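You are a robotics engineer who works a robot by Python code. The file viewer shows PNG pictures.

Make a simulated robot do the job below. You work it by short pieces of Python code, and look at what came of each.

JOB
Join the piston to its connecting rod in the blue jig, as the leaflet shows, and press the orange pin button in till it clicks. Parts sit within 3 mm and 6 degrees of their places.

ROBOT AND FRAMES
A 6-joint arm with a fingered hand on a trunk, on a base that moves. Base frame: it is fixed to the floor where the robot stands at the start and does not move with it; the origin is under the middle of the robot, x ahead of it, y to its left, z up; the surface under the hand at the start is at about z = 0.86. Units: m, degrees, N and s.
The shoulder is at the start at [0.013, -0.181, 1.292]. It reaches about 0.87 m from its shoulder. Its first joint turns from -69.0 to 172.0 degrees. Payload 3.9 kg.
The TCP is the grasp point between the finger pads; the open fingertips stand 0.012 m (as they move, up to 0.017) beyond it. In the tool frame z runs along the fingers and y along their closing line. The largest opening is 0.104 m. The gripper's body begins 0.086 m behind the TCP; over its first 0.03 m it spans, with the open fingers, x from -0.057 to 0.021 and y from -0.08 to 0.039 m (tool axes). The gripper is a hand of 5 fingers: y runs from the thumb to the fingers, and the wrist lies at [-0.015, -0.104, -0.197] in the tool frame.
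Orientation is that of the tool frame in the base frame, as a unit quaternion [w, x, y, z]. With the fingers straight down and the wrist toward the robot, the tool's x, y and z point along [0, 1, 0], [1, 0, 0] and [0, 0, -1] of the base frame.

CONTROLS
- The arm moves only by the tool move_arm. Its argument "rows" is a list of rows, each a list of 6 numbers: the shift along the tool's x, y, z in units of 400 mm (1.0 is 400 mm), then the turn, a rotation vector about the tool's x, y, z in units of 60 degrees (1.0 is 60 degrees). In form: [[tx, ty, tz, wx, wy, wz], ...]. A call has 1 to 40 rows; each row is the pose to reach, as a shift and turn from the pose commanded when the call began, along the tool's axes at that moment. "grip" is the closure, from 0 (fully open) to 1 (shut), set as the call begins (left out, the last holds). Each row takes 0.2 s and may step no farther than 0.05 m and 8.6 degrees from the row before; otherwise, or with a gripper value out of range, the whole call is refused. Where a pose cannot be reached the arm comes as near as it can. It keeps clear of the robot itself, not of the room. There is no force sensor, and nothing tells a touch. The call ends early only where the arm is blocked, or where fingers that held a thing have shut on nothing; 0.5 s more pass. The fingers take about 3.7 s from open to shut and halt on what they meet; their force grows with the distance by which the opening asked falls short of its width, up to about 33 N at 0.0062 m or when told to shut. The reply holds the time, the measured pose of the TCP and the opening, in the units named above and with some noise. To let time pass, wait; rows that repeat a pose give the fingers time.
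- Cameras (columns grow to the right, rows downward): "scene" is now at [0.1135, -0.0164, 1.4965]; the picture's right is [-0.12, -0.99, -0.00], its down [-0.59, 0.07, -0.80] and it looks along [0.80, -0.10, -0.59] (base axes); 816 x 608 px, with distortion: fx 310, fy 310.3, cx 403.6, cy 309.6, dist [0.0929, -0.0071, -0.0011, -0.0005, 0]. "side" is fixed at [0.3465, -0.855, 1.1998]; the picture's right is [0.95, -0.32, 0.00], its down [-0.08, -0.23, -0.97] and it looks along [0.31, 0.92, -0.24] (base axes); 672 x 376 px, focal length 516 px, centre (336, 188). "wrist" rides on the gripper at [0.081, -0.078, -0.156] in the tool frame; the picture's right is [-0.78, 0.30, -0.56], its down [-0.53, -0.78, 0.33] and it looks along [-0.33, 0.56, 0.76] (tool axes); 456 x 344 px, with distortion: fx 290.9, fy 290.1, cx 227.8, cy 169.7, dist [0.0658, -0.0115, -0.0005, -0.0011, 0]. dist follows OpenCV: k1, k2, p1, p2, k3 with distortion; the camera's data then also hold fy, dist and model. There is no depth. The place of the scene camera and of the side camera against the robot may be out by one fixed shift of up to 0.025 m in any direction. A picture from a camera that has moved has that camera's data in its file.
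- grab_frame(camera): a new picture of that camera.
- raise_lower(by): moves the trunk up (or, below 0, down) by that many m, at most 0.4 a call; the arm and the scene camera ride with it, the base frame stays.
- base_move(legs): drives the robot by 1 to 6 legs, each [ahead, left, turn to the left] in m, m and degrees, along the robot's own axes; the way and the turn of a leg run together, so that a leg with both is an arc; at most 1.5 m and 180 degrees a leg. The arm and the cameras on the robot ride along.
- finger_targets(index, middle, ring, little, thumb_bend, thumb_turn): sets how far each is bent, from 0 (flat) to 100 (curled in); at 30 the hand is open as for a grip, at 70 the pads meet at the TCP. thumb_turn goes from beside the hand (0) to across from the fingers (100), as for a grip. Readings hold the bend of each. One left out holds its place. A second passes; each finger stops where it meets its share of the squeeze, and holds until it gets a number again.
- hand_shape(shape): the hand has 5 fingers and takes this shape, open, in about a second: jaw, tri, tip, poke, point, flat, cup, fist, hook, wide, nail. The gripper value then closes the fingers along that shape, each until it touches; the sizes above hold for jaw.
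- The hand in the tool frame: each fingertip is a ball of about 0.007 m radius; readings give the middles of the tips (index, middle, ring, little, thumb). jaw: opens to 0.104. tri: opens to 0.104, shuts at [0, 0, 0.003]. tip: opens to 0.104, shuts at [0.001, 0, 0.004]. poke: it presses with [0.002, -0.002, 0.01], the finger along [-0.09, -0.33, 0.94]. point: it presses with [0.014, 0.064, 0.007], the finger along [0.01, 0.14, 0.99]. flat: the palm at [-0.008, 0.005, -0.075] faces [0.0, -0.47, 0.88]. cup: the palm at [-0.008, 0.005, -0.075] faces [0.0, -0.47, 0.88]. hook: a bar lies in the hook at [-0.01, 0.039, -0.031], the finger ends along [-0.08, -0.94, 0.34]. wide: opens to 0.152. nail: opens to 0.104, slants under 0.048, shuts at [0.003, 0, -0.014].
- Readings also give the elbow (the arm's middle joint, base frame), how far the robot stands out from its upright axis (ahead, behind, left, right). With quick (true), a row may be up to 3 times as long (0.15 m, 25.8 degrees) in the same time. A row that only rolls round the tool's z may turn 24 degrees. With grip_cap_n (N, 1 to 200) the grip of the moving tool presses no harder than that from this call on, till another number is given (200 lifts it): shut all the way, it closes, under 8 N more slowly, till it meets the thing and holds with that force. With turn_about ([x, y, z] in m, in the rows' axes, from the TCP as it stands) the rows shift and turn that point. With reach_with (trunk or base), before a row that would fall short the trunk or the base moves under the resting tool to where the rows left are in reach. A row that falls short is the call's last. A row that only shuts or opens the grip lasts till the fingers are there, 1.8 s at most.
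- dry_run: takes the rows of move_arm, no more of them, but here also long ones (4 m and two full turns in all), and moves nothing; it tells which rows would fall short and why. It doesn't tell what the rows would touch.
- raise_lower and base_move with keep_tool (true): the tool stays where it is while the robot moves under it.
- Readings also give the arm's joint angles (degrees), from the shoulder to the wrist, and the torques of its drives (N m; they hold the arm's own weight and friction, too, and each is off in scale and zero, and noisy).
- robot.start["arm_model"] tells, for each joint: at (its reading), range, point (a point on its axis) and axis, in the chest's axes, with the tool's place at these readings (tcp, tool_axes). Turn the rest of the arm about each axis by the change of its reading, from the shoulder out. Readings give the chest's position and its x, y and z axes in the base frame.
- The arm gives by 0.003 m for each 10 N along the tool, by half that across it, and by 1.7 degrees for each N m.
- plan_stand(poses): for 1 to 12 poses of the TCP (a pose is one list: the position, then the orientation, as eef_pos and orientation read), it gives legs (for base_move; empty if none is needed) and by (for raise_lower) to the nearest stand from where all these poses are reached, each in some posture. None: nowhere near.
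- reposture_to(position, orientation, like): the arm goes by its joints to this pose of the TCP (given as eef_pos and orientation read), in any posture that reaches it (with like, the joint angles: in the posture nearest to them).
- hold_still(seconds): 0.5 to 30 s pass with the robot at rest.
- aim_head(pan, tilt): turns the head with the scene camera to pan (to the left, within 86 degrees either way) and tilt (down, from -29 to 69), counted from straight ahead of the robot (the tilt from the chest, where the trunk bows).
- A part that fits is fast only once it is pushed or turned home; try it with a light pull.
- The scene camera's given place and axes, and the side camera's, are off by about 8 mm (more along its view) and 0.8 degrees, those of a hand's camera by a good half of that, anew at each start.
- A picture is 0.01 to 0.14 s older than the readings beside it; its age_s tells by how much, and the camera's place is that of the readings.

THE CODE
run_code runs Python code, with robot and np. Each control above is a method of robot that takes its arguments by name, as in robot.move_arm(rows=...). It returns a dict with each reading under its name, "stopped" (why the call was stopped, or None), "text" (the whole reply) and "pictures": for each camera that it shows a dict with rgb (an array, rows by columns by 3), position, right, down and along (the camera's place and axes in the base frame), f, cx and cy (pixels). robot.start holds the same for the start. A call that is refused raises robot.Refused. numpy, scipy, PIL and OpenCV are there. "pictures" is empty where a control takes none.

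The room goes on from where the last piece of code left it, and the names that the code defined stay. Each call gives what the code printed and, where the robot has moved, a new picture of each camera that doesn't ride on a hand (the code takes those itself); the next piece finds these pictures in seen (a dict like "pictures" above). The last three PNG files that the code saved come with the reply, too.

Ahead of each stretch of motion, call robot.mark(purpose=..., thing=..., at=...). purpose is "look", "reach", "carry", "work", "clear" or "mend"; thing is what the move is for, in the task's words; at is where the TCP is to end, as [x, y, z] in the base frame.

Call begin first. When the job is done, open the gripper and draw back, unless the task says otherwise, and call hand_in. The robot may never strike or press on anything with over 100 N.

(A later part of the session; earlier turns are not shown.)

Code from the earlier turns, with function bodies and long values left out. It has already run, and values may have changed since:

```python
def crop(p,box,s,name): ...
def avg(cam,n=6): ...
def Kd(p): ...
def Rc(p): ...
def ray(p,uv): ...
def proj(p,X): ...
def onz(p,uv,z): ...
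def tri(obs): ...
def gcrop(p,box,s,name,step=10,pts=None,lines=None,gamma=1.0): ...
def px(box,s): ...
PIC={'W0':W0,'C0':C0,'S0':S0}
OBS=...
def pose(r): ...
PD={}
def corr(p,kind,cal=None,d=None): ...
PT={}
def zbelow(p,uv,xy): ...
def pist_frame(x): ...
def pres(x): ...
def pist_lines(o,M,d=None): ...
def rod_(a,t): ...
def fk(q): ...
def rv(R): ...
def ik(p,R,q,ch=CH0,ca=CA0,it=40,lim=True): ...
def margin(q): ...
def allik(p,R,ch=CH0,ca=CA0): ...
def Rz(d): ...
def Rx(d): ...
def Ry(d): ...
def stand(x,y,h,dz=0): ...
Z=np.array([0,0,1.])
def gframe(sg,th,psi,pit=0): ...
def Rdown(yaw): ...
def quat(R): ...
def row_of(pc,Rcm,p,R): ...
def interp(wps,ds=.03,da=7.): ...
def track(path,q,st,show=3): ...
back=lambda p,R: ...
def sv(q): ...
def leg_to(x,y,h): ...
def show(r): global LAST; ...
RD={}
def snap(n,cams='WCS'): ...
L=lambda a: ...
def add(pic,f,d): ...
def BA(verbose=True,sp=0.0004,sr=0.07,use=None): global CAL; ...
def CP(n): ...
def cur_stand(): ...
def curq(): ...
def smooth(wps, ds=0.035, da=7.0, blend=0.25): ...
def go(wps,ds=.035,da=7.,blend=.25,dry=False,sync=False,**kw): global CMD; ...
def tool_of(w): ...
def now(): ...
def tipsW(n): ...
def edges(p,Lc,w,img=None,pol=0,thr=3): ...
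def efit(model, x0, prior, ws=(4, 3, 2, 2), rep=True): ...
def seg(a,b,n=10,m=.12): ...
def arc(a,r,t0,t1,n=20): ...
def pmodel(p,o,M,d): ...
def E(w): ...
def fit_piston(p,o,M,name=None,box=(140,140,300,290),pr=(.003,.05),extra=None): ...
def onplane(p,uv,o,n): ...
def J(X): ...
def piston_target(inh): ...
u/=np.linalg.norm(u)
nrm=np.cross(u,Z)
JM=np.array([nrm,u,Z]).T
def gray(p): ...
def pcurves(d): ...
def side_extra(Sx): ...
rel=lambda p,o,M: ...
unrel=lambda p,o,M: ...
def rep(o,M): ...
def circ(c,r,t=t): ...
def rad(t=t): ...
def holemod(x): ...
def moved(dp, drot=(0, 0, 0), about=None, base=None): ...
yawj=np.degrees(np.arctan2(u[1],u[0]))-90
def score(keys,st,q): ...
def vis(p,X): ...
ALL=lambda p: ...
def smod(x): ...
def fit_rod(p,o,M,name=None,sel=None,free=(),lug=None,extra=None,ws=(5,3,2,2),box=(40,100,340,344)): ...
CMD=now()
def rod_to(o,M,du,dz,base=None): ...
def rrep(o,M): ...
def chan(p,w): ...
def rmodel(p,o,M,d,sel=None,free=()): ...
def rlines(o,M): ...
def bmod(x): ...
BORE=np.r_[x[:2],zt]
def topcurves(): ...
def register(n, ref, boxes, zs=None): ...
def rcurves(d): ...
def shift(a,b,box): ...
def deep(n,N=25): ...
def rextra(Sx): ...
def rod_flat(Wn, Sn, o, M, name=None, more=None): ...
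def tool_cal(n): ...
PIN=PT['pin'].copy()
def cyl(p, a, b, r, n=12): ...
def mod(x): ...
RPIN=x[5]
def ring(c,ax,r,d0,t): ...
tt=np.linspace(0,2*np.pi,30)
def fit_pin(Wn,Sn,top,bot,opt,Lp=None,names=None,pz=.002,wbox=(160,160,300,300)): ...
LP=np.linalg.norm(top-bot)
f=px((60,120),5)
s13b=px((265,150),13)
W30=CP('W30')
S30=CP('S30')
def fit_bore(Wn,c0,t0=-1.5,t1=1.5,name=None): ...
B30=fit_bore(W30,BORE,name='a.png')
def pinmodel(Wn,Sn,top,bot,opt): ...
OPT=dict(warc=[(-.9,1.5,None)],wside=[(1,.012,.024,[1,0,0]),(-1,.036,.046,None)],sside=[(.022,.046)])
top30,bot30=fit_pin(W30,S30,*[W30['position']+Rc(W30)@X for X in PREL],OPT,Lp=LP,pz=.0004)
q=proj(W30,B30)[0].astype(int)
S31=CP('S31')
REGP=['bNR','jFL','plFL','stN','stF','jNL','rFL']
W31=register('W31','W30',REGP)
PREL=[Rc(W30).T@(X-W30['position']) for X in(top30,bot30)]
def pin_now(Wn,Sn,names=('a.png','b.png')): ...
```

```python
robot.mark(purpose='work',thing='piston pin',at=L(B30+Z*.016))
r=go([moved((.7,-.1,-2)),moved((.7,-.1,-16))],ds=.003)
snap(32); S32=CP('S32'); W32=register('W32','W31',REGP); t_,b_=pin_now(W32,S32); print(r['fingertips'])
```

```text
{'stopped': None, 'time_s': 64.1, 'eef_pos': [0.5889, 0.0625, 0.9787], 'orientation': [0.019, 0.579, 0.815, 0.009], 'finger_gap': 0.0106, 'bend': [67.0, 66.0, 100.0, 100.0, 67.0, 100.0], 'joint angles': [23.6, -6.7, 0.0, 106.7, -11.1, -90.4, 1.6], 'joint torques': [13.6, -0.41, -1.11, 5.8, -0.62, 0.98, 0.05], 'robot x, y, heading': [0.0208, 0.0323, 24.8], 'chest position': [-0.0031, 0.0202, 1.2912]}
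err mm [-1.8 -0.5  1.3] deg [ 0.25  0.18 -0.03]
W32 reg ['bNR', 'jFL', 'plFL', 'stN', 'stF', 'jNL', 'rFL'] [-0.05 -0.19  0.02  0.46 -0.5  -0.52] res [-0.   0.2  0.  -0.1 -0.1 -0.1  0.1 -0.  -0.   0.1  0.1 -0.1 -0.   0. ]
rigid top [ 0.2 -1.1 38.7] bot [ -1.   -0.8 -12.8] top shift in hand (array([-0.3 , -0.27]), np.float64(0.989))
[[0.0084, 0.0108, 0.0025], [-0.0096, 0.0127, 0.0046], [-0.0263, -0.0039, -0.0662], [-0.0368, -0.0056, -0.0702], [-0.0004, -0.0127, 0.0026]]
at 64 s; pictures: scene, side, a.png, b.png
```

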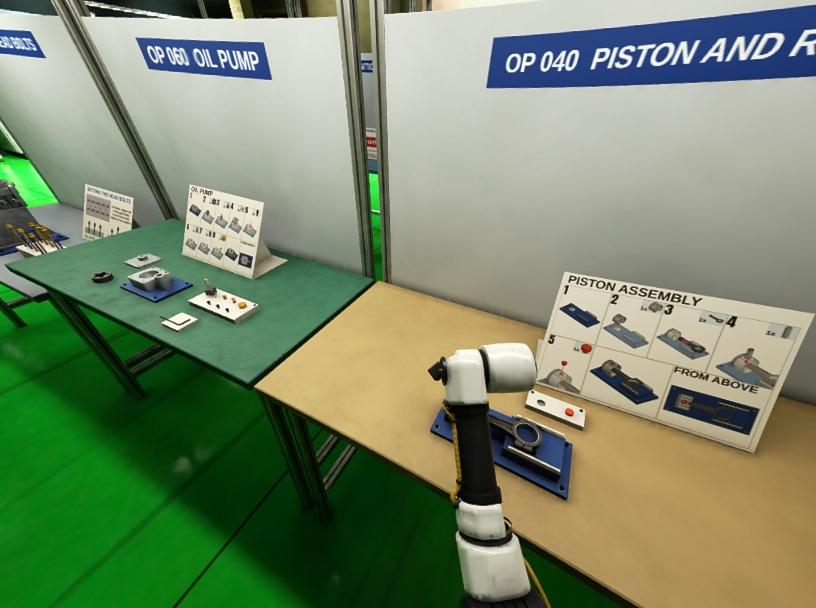

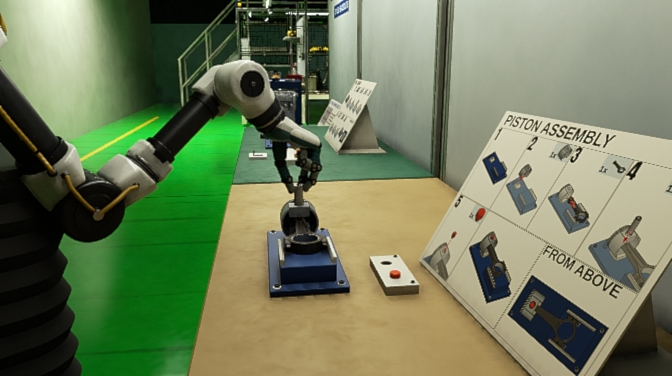

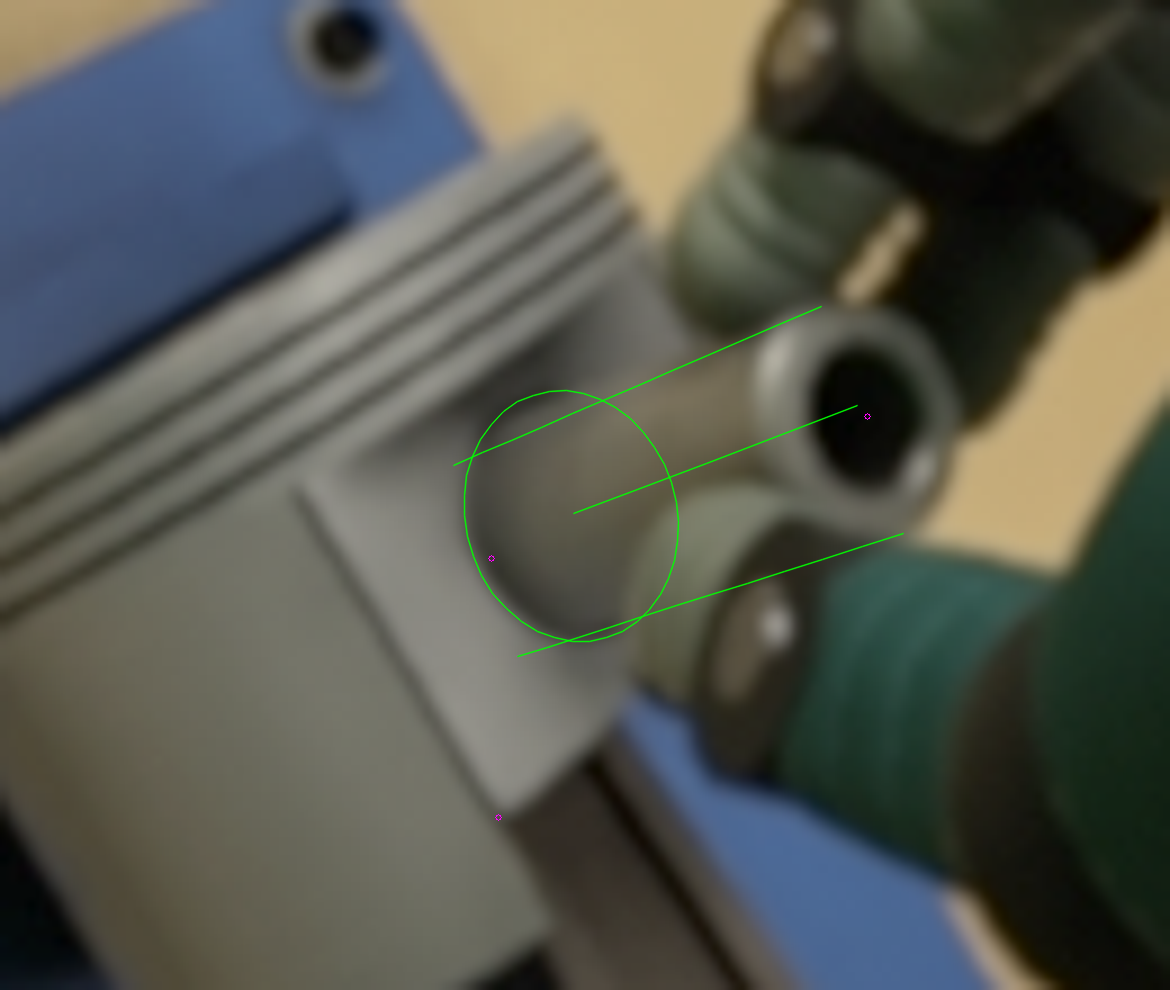

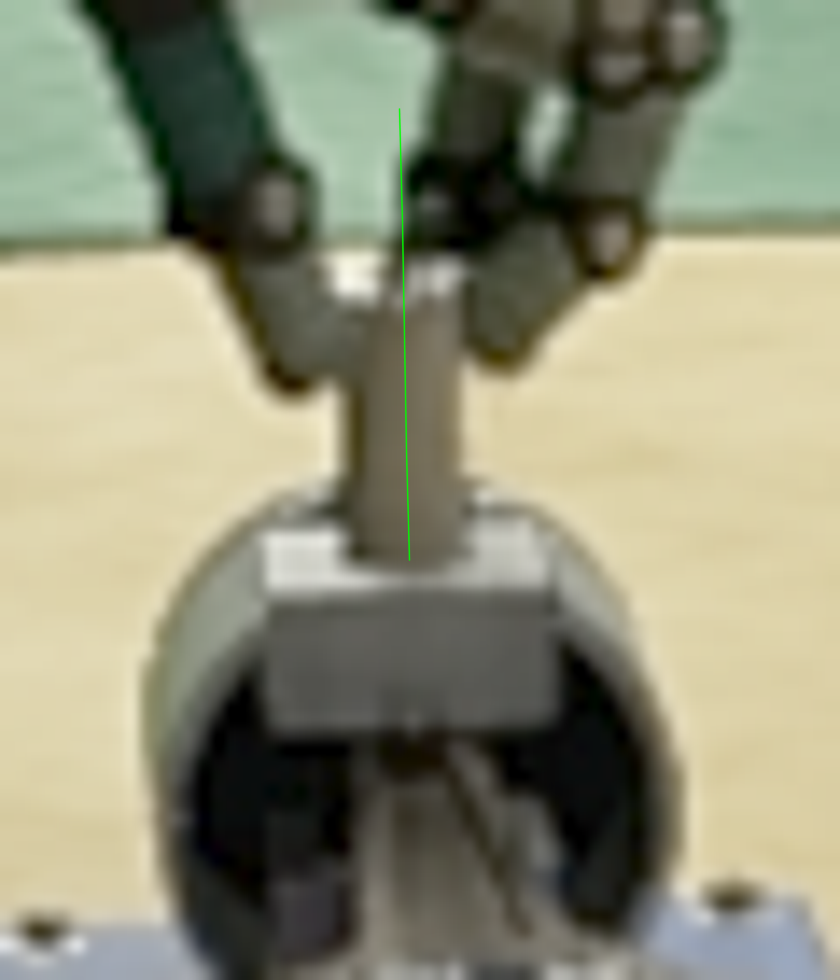

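```python
r=go([moved((0,.8,-2)),moved((0,.8,-13.5))],ds=.003)
snap(33); S33=CP('S33'); W33=register('W33','W32',REGP); t_,b_=pin_now(W33,S33); print(r['fingertips'])
```

```text
{'stopped': None, 'time_s': 65.7, 'eef_pos': [0.5889, 0.0631, 0.965], 'orientation': [0.019, 0.579, 0.815, 0.009], 'finger_gap': 0.0107, 'bend': [67.0, 66.0, 100.0, 100.0, 67.0, 100.0], 'joint angles': [22.3, -6.7, 0.0, 105.8, -11.1, -88.2, 1.9], 'joint torques': [13.64, -0.98, -0.72, 6.72, -0.66, 0.93, -0.01], 'robot x, y, heading': [0.0208, 0.0323, 24.8], 'chest position': [-0.0029, 0.0201, 1.2911]}
err mm [-2.  -0.7  1.1] deg [ 0.25  0.18 -0.03]
W33 reg ['bNR', 'jFL', 'plFL', 'stN', 'stF', 'jNL', 'rFL'] [-0.59  0.62  0.22  0.94 -0.81  0.13] res [-0.2  0.4  0.1 -0.  -0.  -0.  -0.1 -0.1  0.2 -0.2 -0.   0.  -0.  -0.1]
rigid top [ 0.1 -0.4 25.2] bot [ -1.2  -0.1 -26.4] top shift in hand (array([-0.27, -0.5 ]), np.float64(0.986))
[[0.009, 0.0126, 0.0033], [-0.0096, 0.0127, 0.0046], [-0.0263, -0.0039, -0.0662], [-0.0368, -0.0056, -0.0702], [-0.0004, -0.0127, 0.0026]]
at 66 s; pictures: scene, side, a.png, b.png
```

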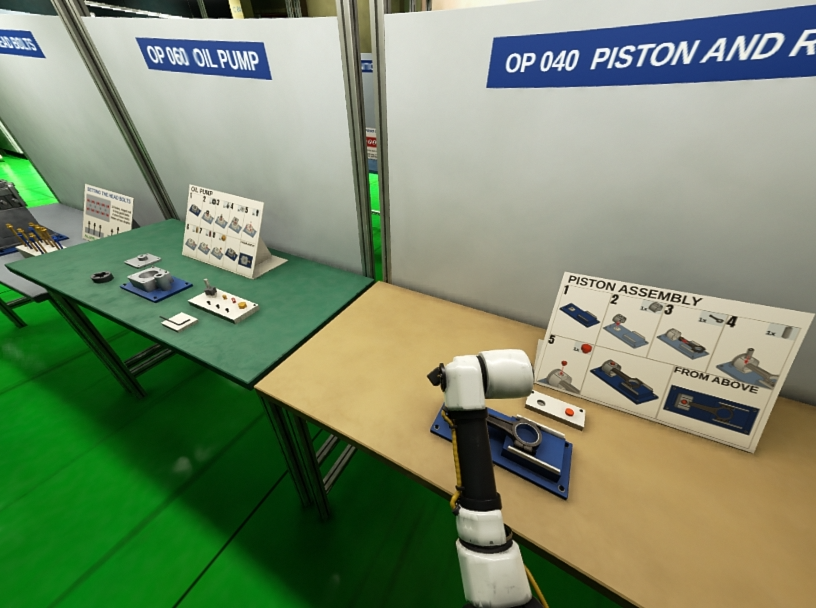

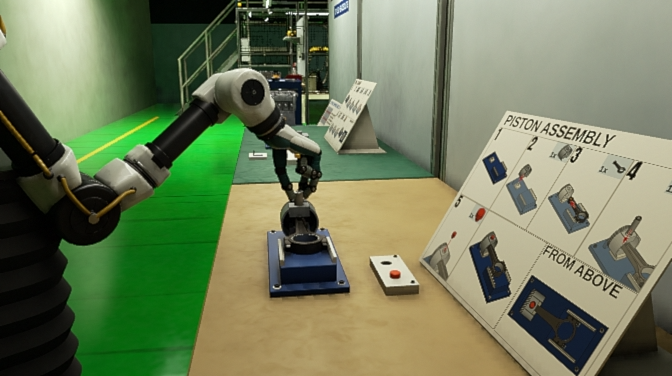

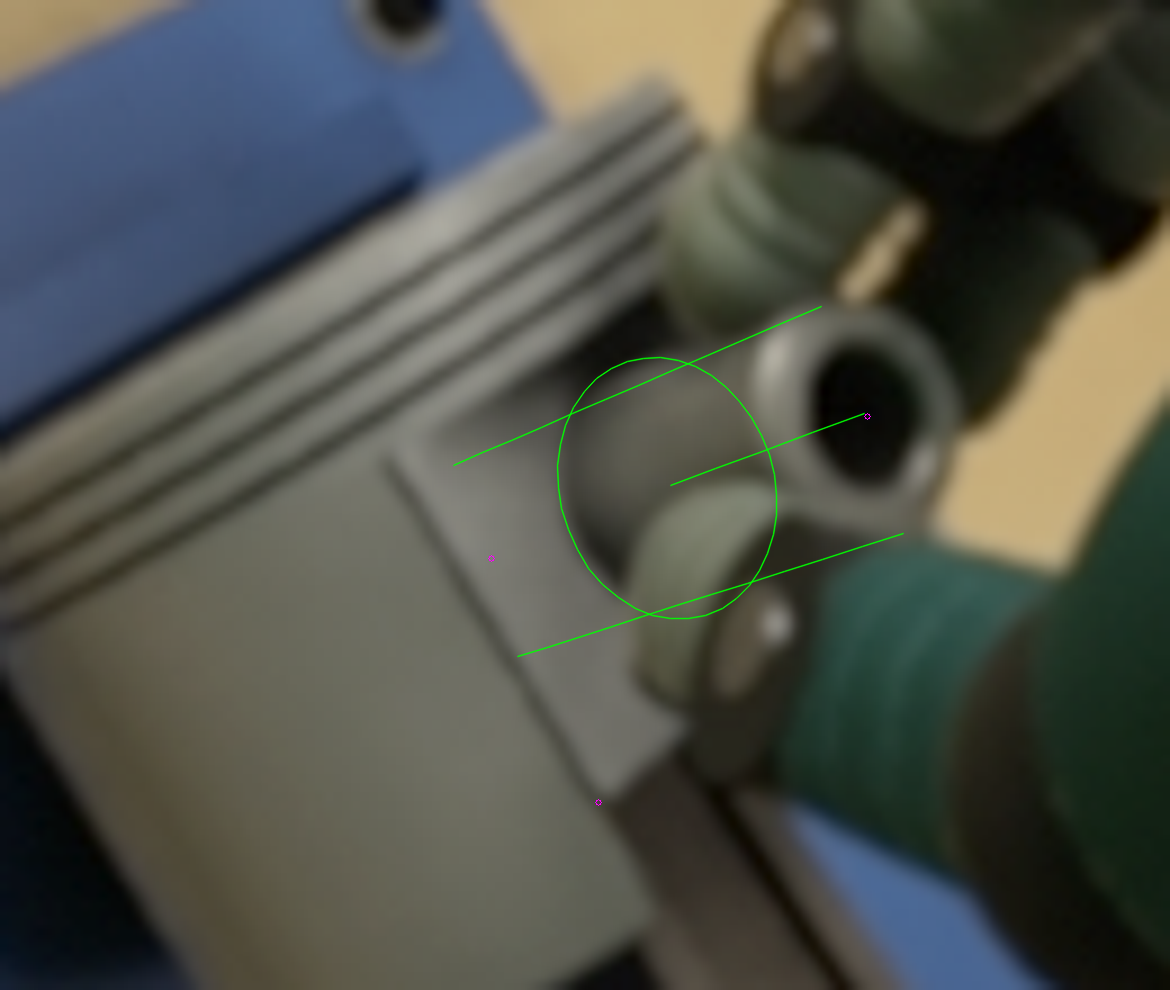

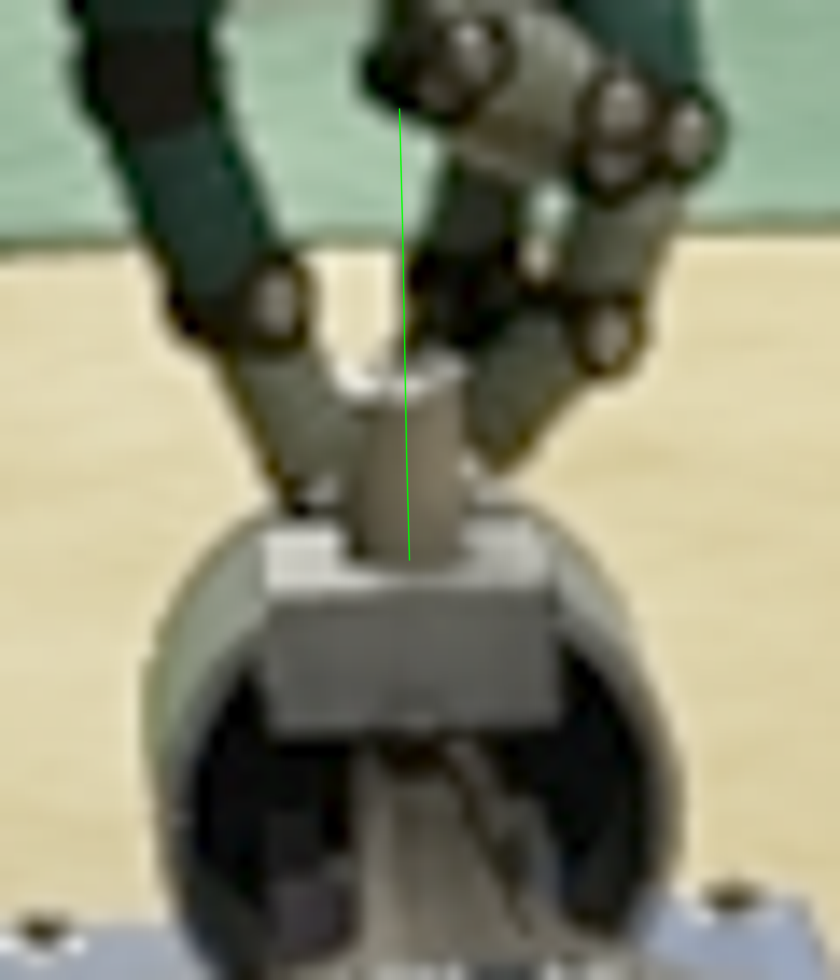

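```python
r=go([moved((0,.2,-5.3))],ds=.003)
r=robot.move_arm(rows=[[0]*6],grip=.70); show(r); print(r['fingertips'])
snap(34); S34=CP('S34'); W34=register('W34','W33',REGP); t_,b_=pin_now(W34,S34)
gcrop(W34,(160,170,280,280),9,'a.png',step=0,gamma=.5)
```

```text
{'stopped': None, 'time_s': 66.6, 'eef_pos': [0.5884, 0.0632, 0.9609], 'orientation': [0.021, 0.579, 0.815, 0.009], 'finger_gap': 0.0107, 'bend': [67.0, 65.0, 100.0, 100.0, 67.0, 100.0], 'joint angles': [21.7, -6.8, 0.0, 105.4, -11.1, -87.3, 2.0], 'joint torques': [12.64, -0.16, -0.64, 6.06, -0.49, 0.6, 0.1], 'robot x, y, heading': [0.0208, 0.0323, 24.8], 'chest position': [-0.003, 0.02, 1.2912]}
err mm [-2.5 -0.8  2.3] deg [ 0.11 -0.01 -0.03]
{'stopped': None, 'time_s': 68.2, 'eef_pos': [0.588, 0.0633, 0.9609], 'orientation': [0.02, 0.579, 0.815, 0.009], 'finger_gap': 0.0299, 'bend': [58.0, 58.0, 96.0, 97.0, 59.0, 100.0], 'joint angles': [21.7, -6.8, 0.0, 105.5, -11.1, -87.3, 2.0], 'joint torques': [13.43, -0.14, -0.51, 6.19, -0.62, 0.77, 0.05], 'robot x, y, heading': [0.0208, 0.0323, 24.8], 'chest position': [-0.0032, 0.0201, 1.2912]}
[[0.0095, 0.022, 0.0033], [-0.0093, 0.0224, 0.0042], [-0.0248, -0.0064, -0.0559], [-0.0361, -0.0092, -0.0629], [0.0001, -0.0241, 0.0043]]
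W34 reg ['jFL', 'plFL', 'stN', 'stF', 'jNL', 'rFL'] [ 1.12  0.88 -1.22  1.28 -0.04  0.12] res [-0.  -0.1  0.   0.1  0.1 -0.  -0.1  0.1  0.  -0.1 -0.1 -0. ]
rigid top [-0.8 -0.1 20.1] bot [ -2.1   0.2 -31.5] top shift in hand (array([  9.1, -16.9]), np.float64(0.809))
at 68 s; pictures: scene, side, b.png, a.png
```

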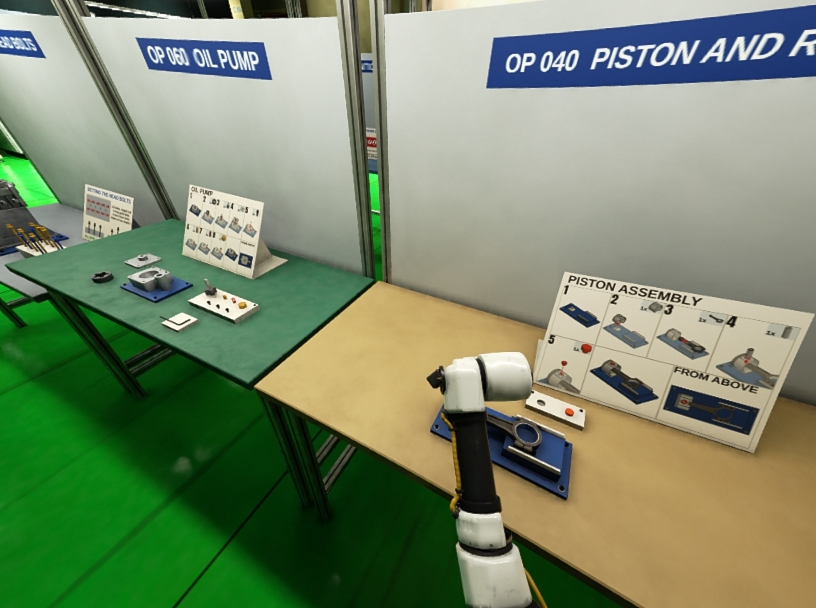

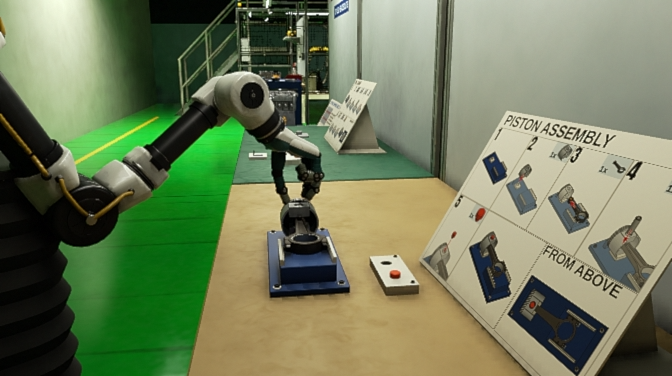

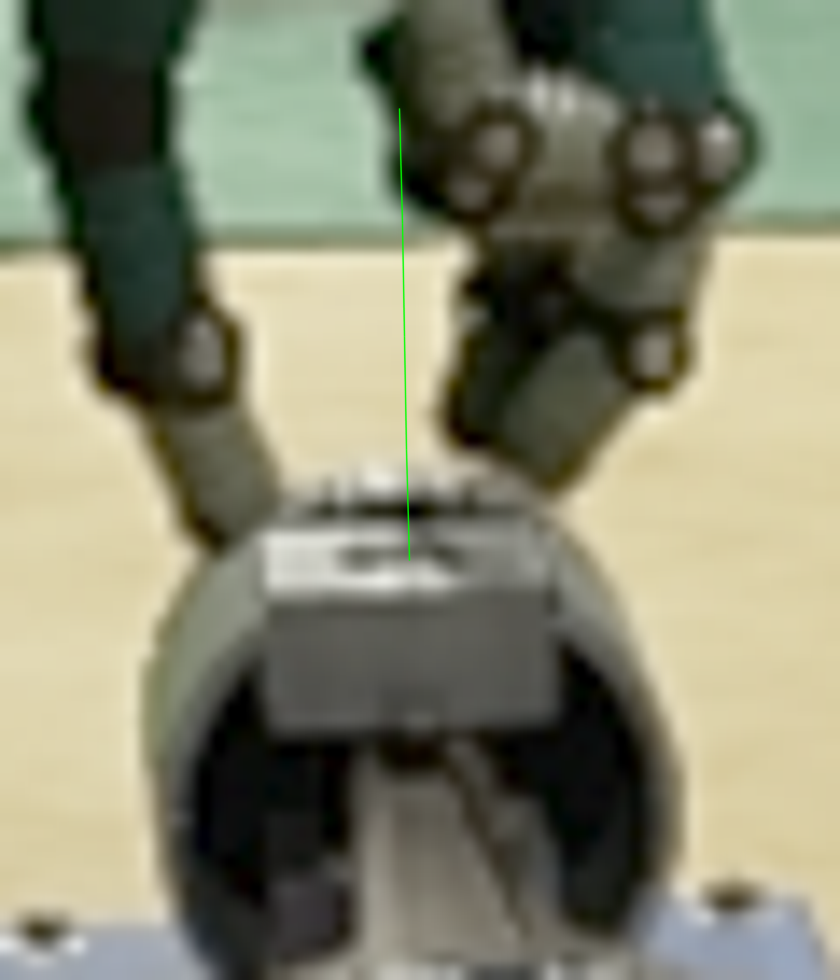

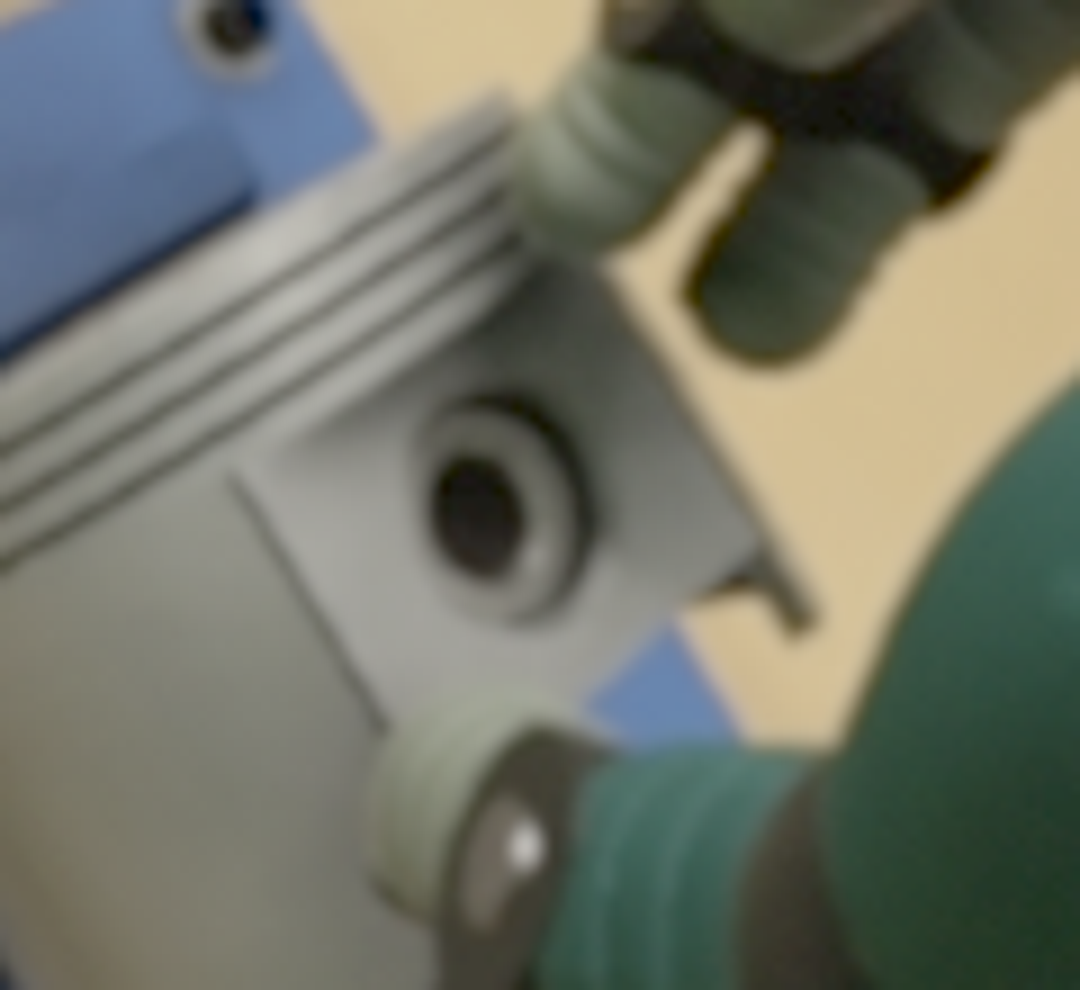

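```python
f=px((160,170),9)
B34=fit_bore(W34,B30,np.pi-1.6,np.pi+1.6)
x=efit(lambda x:[(W34,)+ring(np.r_[B30[:2]+x[:2],B30[2]-.0041],-Z,.0051,nrm,tt)+(None,)],[0,0],[.003,.003]); PTOP=np.r_[B30[:2]+x[:2],B30[2]-.0041]; print('pin top if 4.1 deep',J(PTOP))
BT=PT['btn'].copy(); ztray=np.mean([PT[k][2] for k in['tNL','tFL','tFR','tNR']]); print(BT,ztray)
def orange(p): return chan(p,[0,.6,.4])
def bmodel(x):
    out=[]; c=np.r_[x[:2],x[2]]; b=np.r_[x[:2],x[4]]
    for n in['W3','S10','W0','C25b']:
        if n not in PIC: continue
        pp_=CP(n); im=orange(pp_)
        P,D=ring(c,-Z,x[3],c-pp_['position'],np.linspace(-1.5,1.5,16)); out.append((pp_,P,D,im))
        P,D=ring(b,-Z,x[3],pp_['position']-b,np.linspace(-1.5,1.5,16)); out.append((pp_,P,D,im))
    return out
x=efit(bmodel,np.r_[BT,.0085,ztray],[.002]*4+[.0005],ws=(2,2)); print(x); BT=x[:3].copy(); RB=x[3]; HB=x[2]-x[4]
gcrop(CP('W3'),(335,70,380,110),16,'a.png',step=0,gamma=.7,lines=[m[1] for m in bmodel(x)[:2]])
gcrop(CP('W9'),(295,305,350,344),14,'b.png',step=0,gamma=.7)
robot.mark(purpose='clear',thing='piston pin',at=L(CMD[0]+Z*.02-u*.01))
r=go([(CMD[0]+Z*.02-u*.01+nrm*.005,CMD[1])],ds=.015)
robot.mark(purpose='reach',thing='orange pin button',at=L(BT))
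r=robot.hand_shape(shape='nail'); show(r); print(r['fingertips'])
RBN=Rdown(yawj+30)
wps=[(BT+Z*.075+u*.03-nrm*.02,RBN),(BT+Z*.03,RBN)]
if go(wps,dry=True,ds=.022):
    r=go(wps,ds=.022,grip=.73); print(r['fingertips'])
    snap(35); S35=CP('S35')
    gcrop(S35,(355,205,435,295),11,'c.png',step=0,gamma=.6,pts=tipsW(35))
```

```text
edge res [(24, 0.01)]
sd [0.0001 0.0001]
bore [ 0.59  0.38 59.75]
edge res [(30, -0.37)]
sd [0.0001 0.0001]
pin top if 4.1 deep [-0.4659  0.469  55.6509]
[ 0.6874 -0.1683  0.8834] 0.8759204722693019
edge res [(16, 0.05), (16, 0.02), (16, -0.11), (16, -0.1), (16, -0.07), (16, 0.14)]
sd [0.0002 0.0002 0.0002 0.0001 0.0002]
[ 0.6873 -0.1687  0.8841  0.0081  0.8766]
{'stopped': None, 'time_s': 69.2, 'eef_pos': [0.5919, 0.0534, 0.9804], 'orientation': [0.02, 0.578, 0.816, 0.009], 'finger_gap': 0.0299, 'bend': [58.0, 58.0, 95.0, 96.0, 59.0, 100.0], 'joint angles': [23.4, -4.8, 0.0, 107.5, -9.2, -91.0, 2.0], 'joint torques': [13.69, 0.55, -0.87, 5.67, -0.52, 0.77, 0.11], 'robot x, y, heading': [0.0208, 0.0323, 24.8], 'chest position': [-0.0031, 0.02, 1.2912]}
err mm [-2.   0.2  1.8] deg [0.18 0.09 0.13]
{'stopped': None, 'time_s': 70.1, 'eef_pos': [0.5918, 0.0534, 0.9802], 'orientation': [0.02, 0.578, 0.816, 0.009], 'finger_gap': 0.0906, 'bend': [31.0, 92.0, 95.0, 96.0, 35.0, 98.0], 'joint angles': [23.4, -4.8, 0.0, 107.5, -9.2, -91.0, 2.0], 'joint torques': [13.82, -0.26, -1.05, 5.61, -0.58, 0.83, 0.01], 'robot x, y, heading': [0.0208, 0.0323, 24.8], 'chest position': [-0.0031, 0.02, 1.2912]}
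[[0.0022, 0.0581, 0.0015], [-0.0096, -0.0046, -0.0458], [-0.0254, -0.0073, -0.0548], [-0.0367, -0.0093, -0.0607], [0.0005, -0.0581, 0.0024]]
0 [0.598 0.043 0.978] [ 23.  -2. 107.  -6. -90.   3.] dq 3.0  elb [ 0.24 -0.05  1.  ] wr [ 0.5  -0.    1.17]
3 [ 0.624 -0.017  0.971] [ 22.  12. 106.   7. -89.   7.] dq 5.0  elb [ 0.27 -0.13  1.  ] wr [ 0.52 -0.06  1.17]
6 [ 0.649 -0.078  0.965] [ 20.  25. 103.  20. -84.  10.] dq 4.0  elb [ 0.28 -0.2   1.02] wr [ 0.55 -0.13  1.16]
9 [ 0.674 -0.136  0.955] [ 19.  35.  96.  31. -77.   9.] dq 3.0  elb [ 0.29 -0.25  1.05] wr [ 0.58 -0.18  1.15]
12 [ 0.687 -0.169  0.914] [ 18.  37.  88.  34. -69.   4.] dq 2.0  elb [ 0.29 -0.26  1.05] wr [ 0.59 -0.22  1.11]
13 every row is in reach
fingertips at the last pose, as now bent (base frame): [[0.741, -0.15, 0.913], [0.685, -0.179, 0.962], [0.688, -0.195, 0.97], [0.69, -0.207, 0.976], [0.631, -0.188, 0.914]]
{'stopped': None, 'time_s': 73.8, 'eef_pos': [0.6853, -0.1676, 0.9143], 'orientation': [0.0, 0.578, 0.816, 0.001], 'finger_gap': 0.0279, 'bend': [71.0, 93.0, 95.0, 96.0, 50.0, 100.0], 'joint angles': [16.9, 37.6, 0.0, 89.9, 33.8, -69.1, 5.7], 'joint torques': [11.77, 11.42, -0.75, 5.88, -0.65, 0.87, 0.09], 'robot x, y, heading': [0.0208, 0.0323, 24.8], 'chest position': [-0.0028, 0.0174, 1.2913]}
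err mm [-2.   1.1  0.2] deg [ 0.09 -0.07  0.15]
[[0.0022, 0.0209, -0.0133], [-0.0091, -0.0041, -0.0472], [-0.0254, -0.0073, -0.0548], [-0.0374, -0.0074, -0.062], [0.0018, -0.0219, -0.0156]]
at 74 s; pictures: scene, side, a.png, b.png, c.png
```

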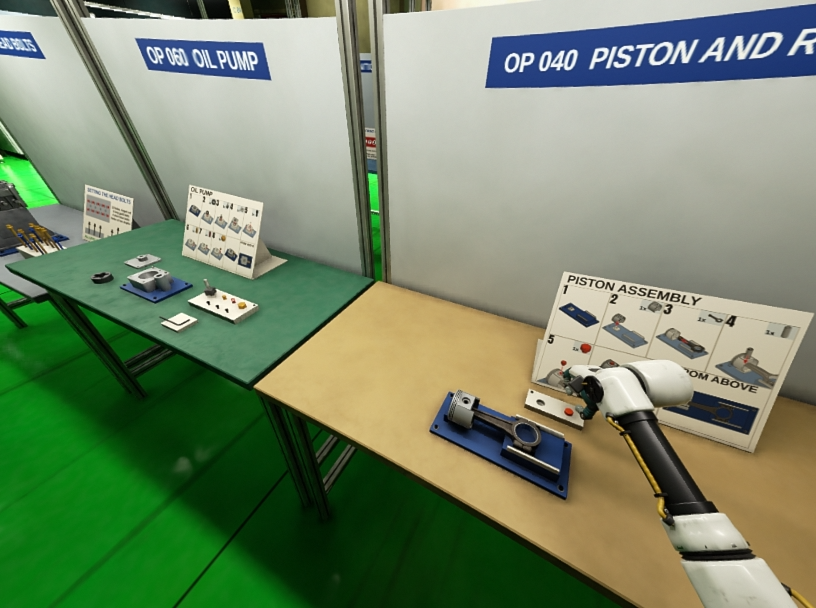

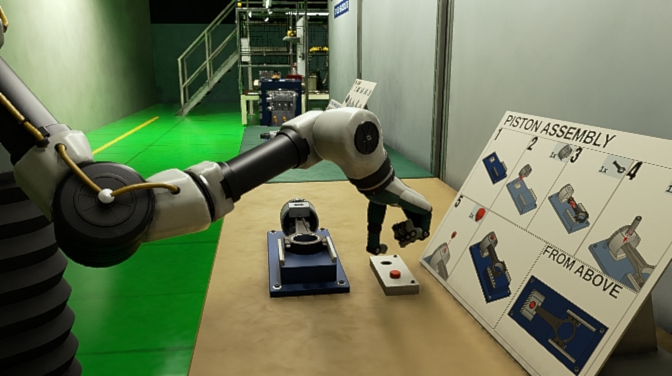

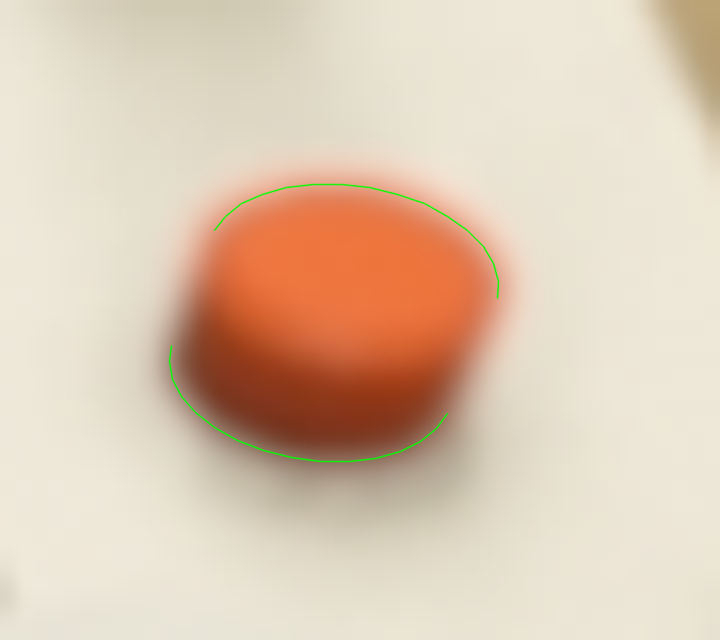

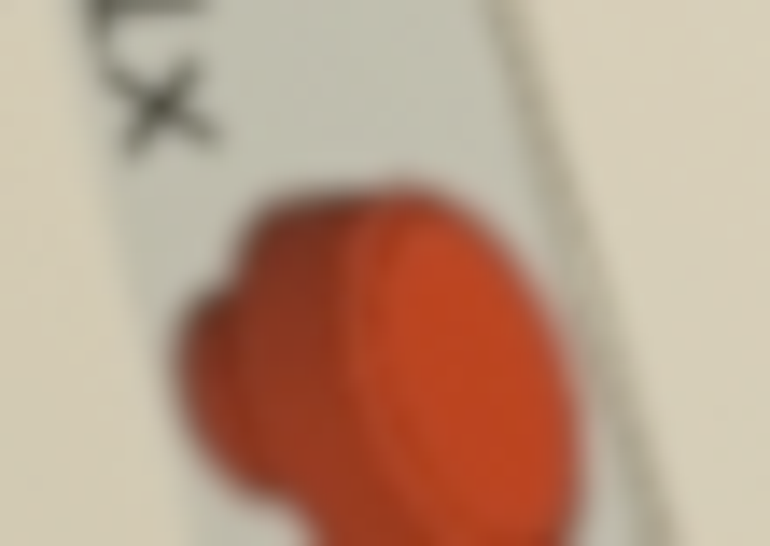

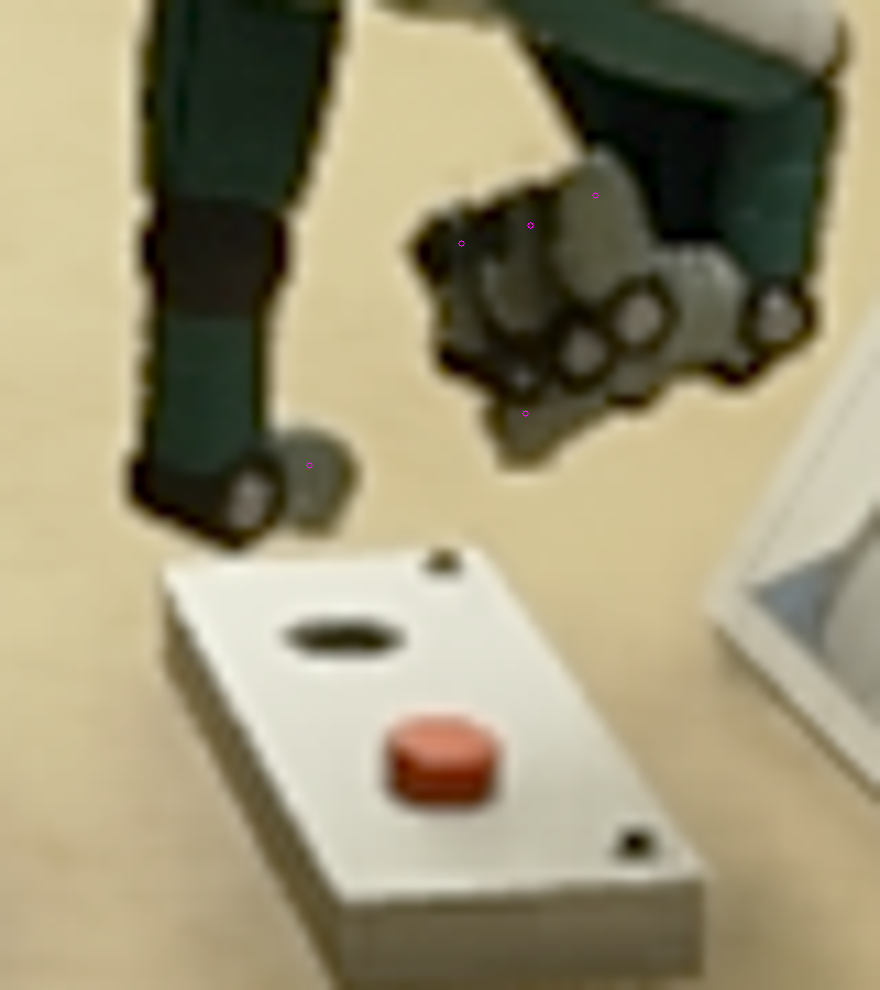

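```python
W35=register('W35','W25',['tA','tNL','tFL','LBL'])
p,R=tool_cal('W35'); tp=p+np.array(RD[35]['fingertips'])@R.T; print('button top in tool',R.T@(BT-p)*1e3)
gcrop(W35,(100,120,340,344),5,'a.png',step=0,gamma=.7,pts=np.r_[ALL(W35),tp],lines=[circ(BT,RB)])
gcrop(CP('C35'),(540,355,630,440),12,'b.png',step=0,gamma=.6)
gcrop(S35,(360,225,425,265),18,'c.png',step=0,gamma=.5,pts=tp)
```

```text
W35 reg ['tA', 'tFL', 'LBL'] [-0.66 -0.13 -0.34 -0.34  0.76 -0.53] res [ 0.  -0.2 -0.6  0.   0.4  0.9]
button top in tool [-1.8265  2.5476 30.5538]
at 74 s; pictures: a.png, b.png, c.png
```

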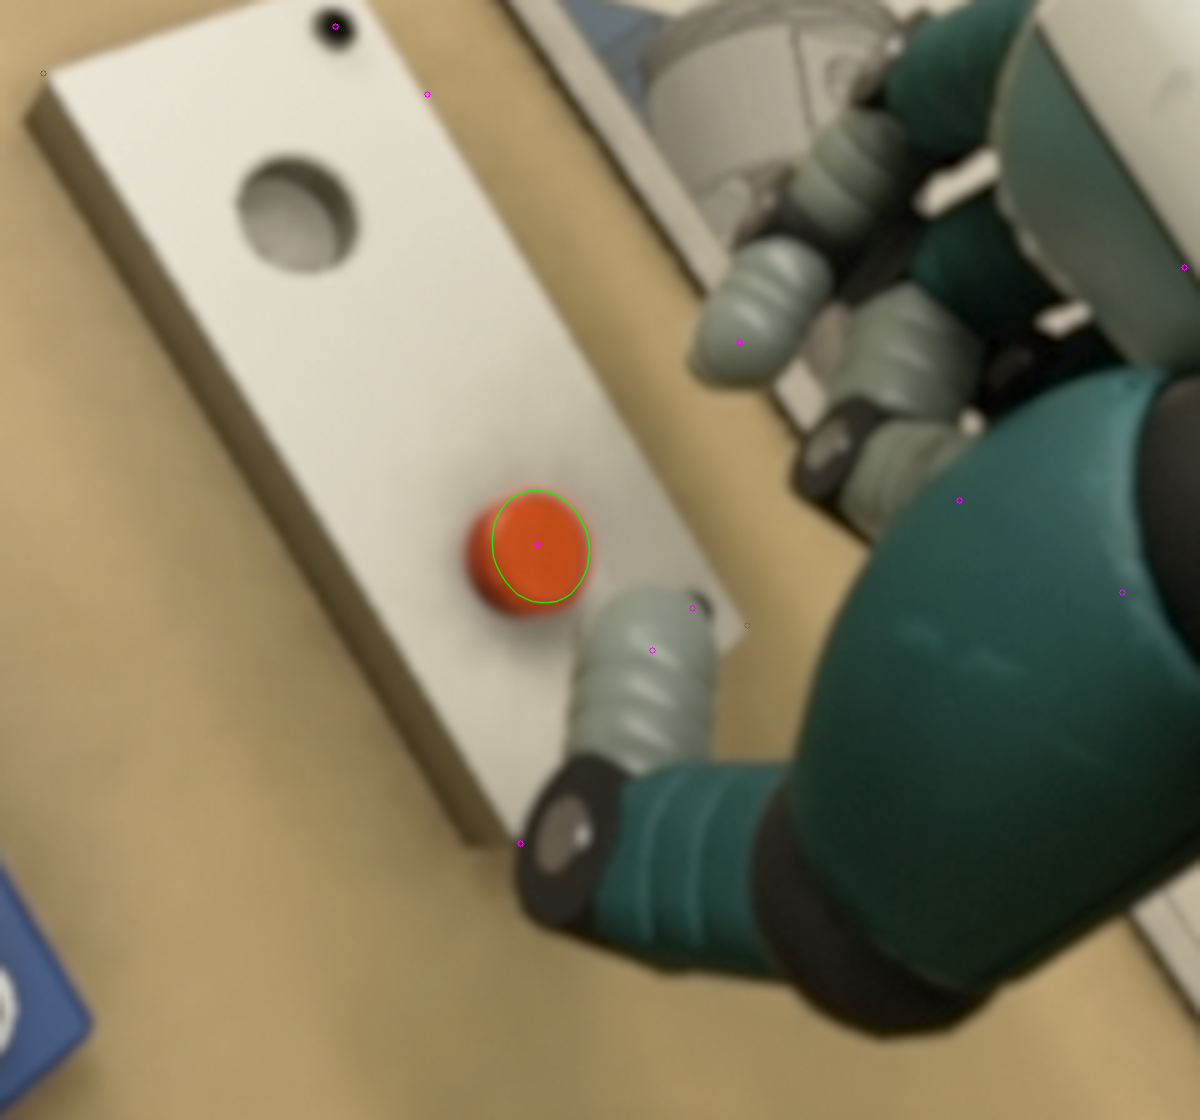

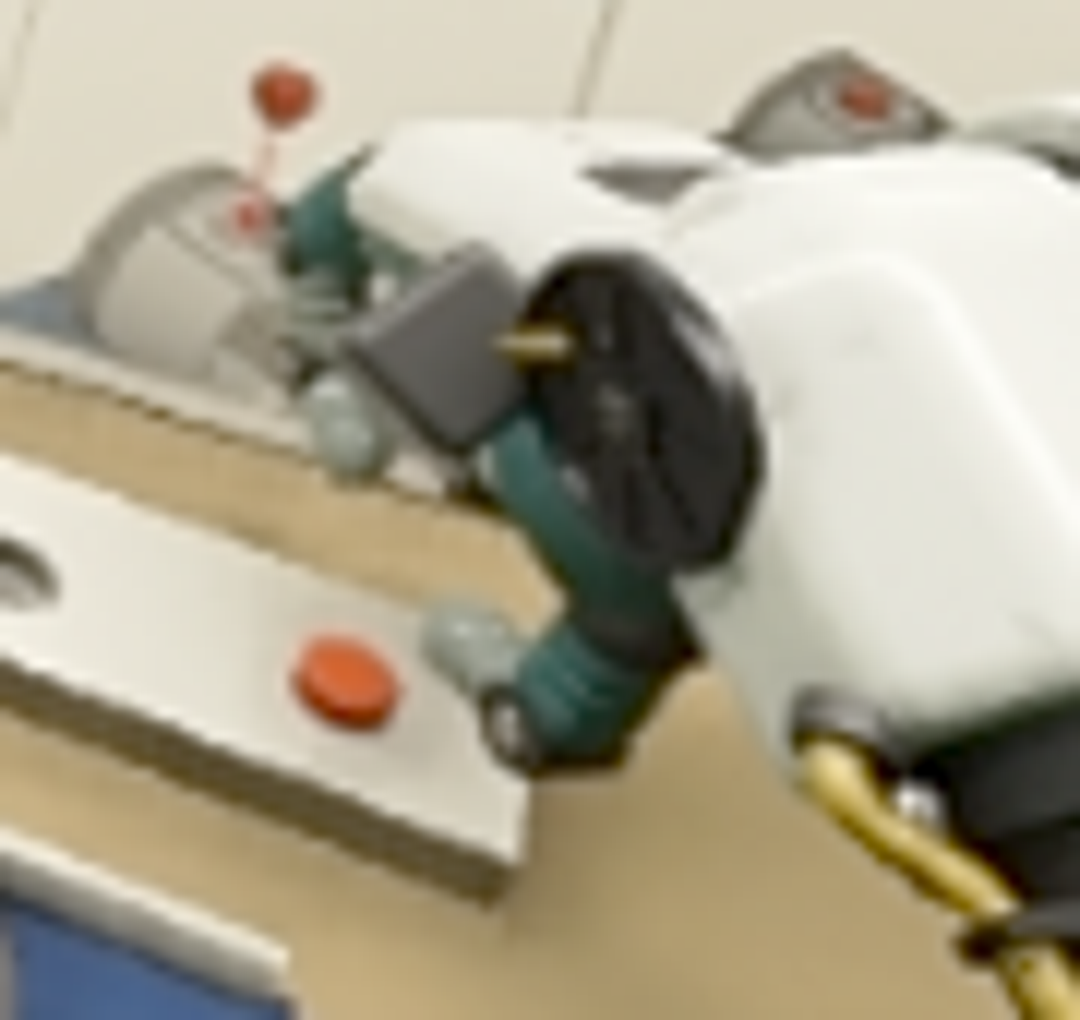

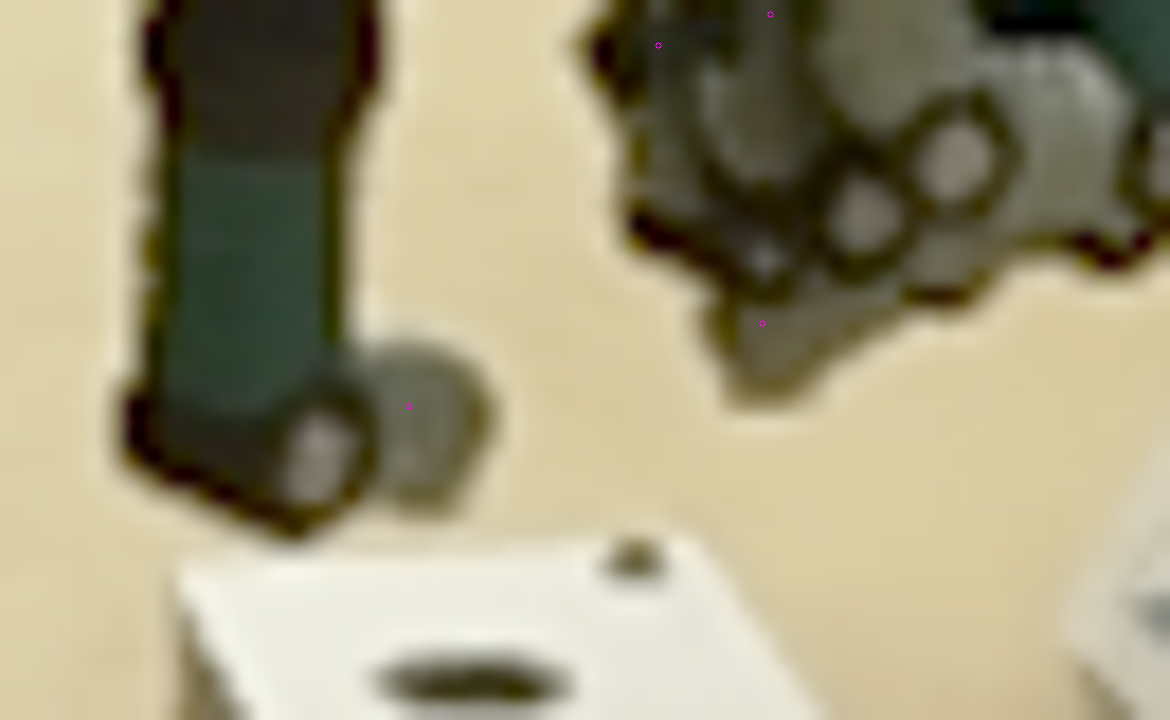

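```python
f=px((100,120),5)
add('W35',f,dict(tA=(335,28),tNL=(47,73),tFR=(750,625),btn=(538,547)))
BA(False,sp=.0007,sr=.1); W35=CP('W35'); print(PD['W35']*1e3)
def fit_btn_on_tray(Wn):
    im=orange(Wn)
    def m(x):
        c=BT+[x[0],x[1],0]; b=c-Z*HB
        return [(Wn,)+ring(c,-Z,RB,c-Wn['position'],np.linspace(-1.3,1.3,16))+(im,),(Wn,)+ring(b,-Z,RB,Wn['position']-b,np.linspace(-1.3,1.3,16))+(im,)]
    x=efit(m,[0,0],[.002,.002],ws=(2,2)); return BT+[x[0],x[1],0]
BT=fit_btn_on_tray(W35); p,R=tool_cal('W35'); print(BT,'in tool',R.T@(BT-p)*1e3)
pb=np.r_[BT[:2],ztray-.006]-RBN@np.array([.0025,0,0])
err=p-CMD[0]; print(err*1e3)
r=go([(pb+Z*.02-err*.5,RBN),(pb+Z*.0035-err*.5,RBN)],ds=.012)
snap(36); S36=CP('S36'); TRP=['tA','tNL','tFL','LBL',np.r_[PIN[:2],ztray]+u*.009,np.r_[PIN[:2],ztray]-nrm*.009]
W36=register('W36','W35',TRP); p,R=tool_cal('W36'); tp=p+np.array(RD[36]['fingertips'])@R.T; print('button top in tool',R.T@(BT-p)*1e3,'to go',(pb-p)@JM*1e3,r['fingertips'])
gcrop(W36,(160,150,300,300),7,'a.png',step=0,gamma=.7,pts=np.r_[ALL(W36),tp],lines=[circ(BT,RB)])
gcrop(S36,(360,245,425,290),18,'b.png',step=0,gamma=.5,pts=tp)
```

```text
[-0.6511  0.0016 -0.2656  0.0167  0.8386  0.1149]
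edge res [(16, 0.3), (16, 0.3)]
sd [0.0001 0.0002]
[ 0.6867 -0.169   0.8841] in tool [-2.1299  1.7591 30.6025]
[-3.0309  1.0987  0.6007]
{'stopped': None, 'time_s': 75.2, 'eef_pos': [0.6873, -0.1708, 0.8741], 'orientation': [0.0, 0.578, 0.816, 0.001], 'finger_gap': 0.0279, 'bend': [71.0, 93.0, 95.0, 96.0, 50.0, 100.0], 'joint angles': [16.6, 34.9, 0.0, 83.8, 32.5, -63.6, 2.2], 'joint torques': [11.66, 10.57, -0.42, 6.29, -0.84, 0.81, 0.12], 'robot x, y, heading': [0.0208, 0.0323, 24.8], 'chest position': [-0.0028, 0.0175, 1.2913]}
err mm [-1.7  1.1  1. ] deg [ 0.09 -0.07  0.15]
W36 reg ['tA', 'tNL', 'tFL', 'LBL', '', ''] [ 0.66 -0.26  0.31 -0.27 -0.11  0.08] res [-0.   0.  -0.1 -0.1 -0.2  0.3 -0.  -0.   0.4 -0.3  0.2  0.1]
button top in tool [  1.9145   0.4647 -10.5157] to go [ 0.6646 -0.2887 -3.6826] [[0.0022, 0.0209, -0.0133], [-0.0091, -0.0041, -0.0472], [-0.0254, -0.0073, -0.0548], [-0.0374, -0.0074, -0.062], [0.0018, -0.0219, -0.0156]]
at 75 s; pictures: scene, side, a.png, b.png
```

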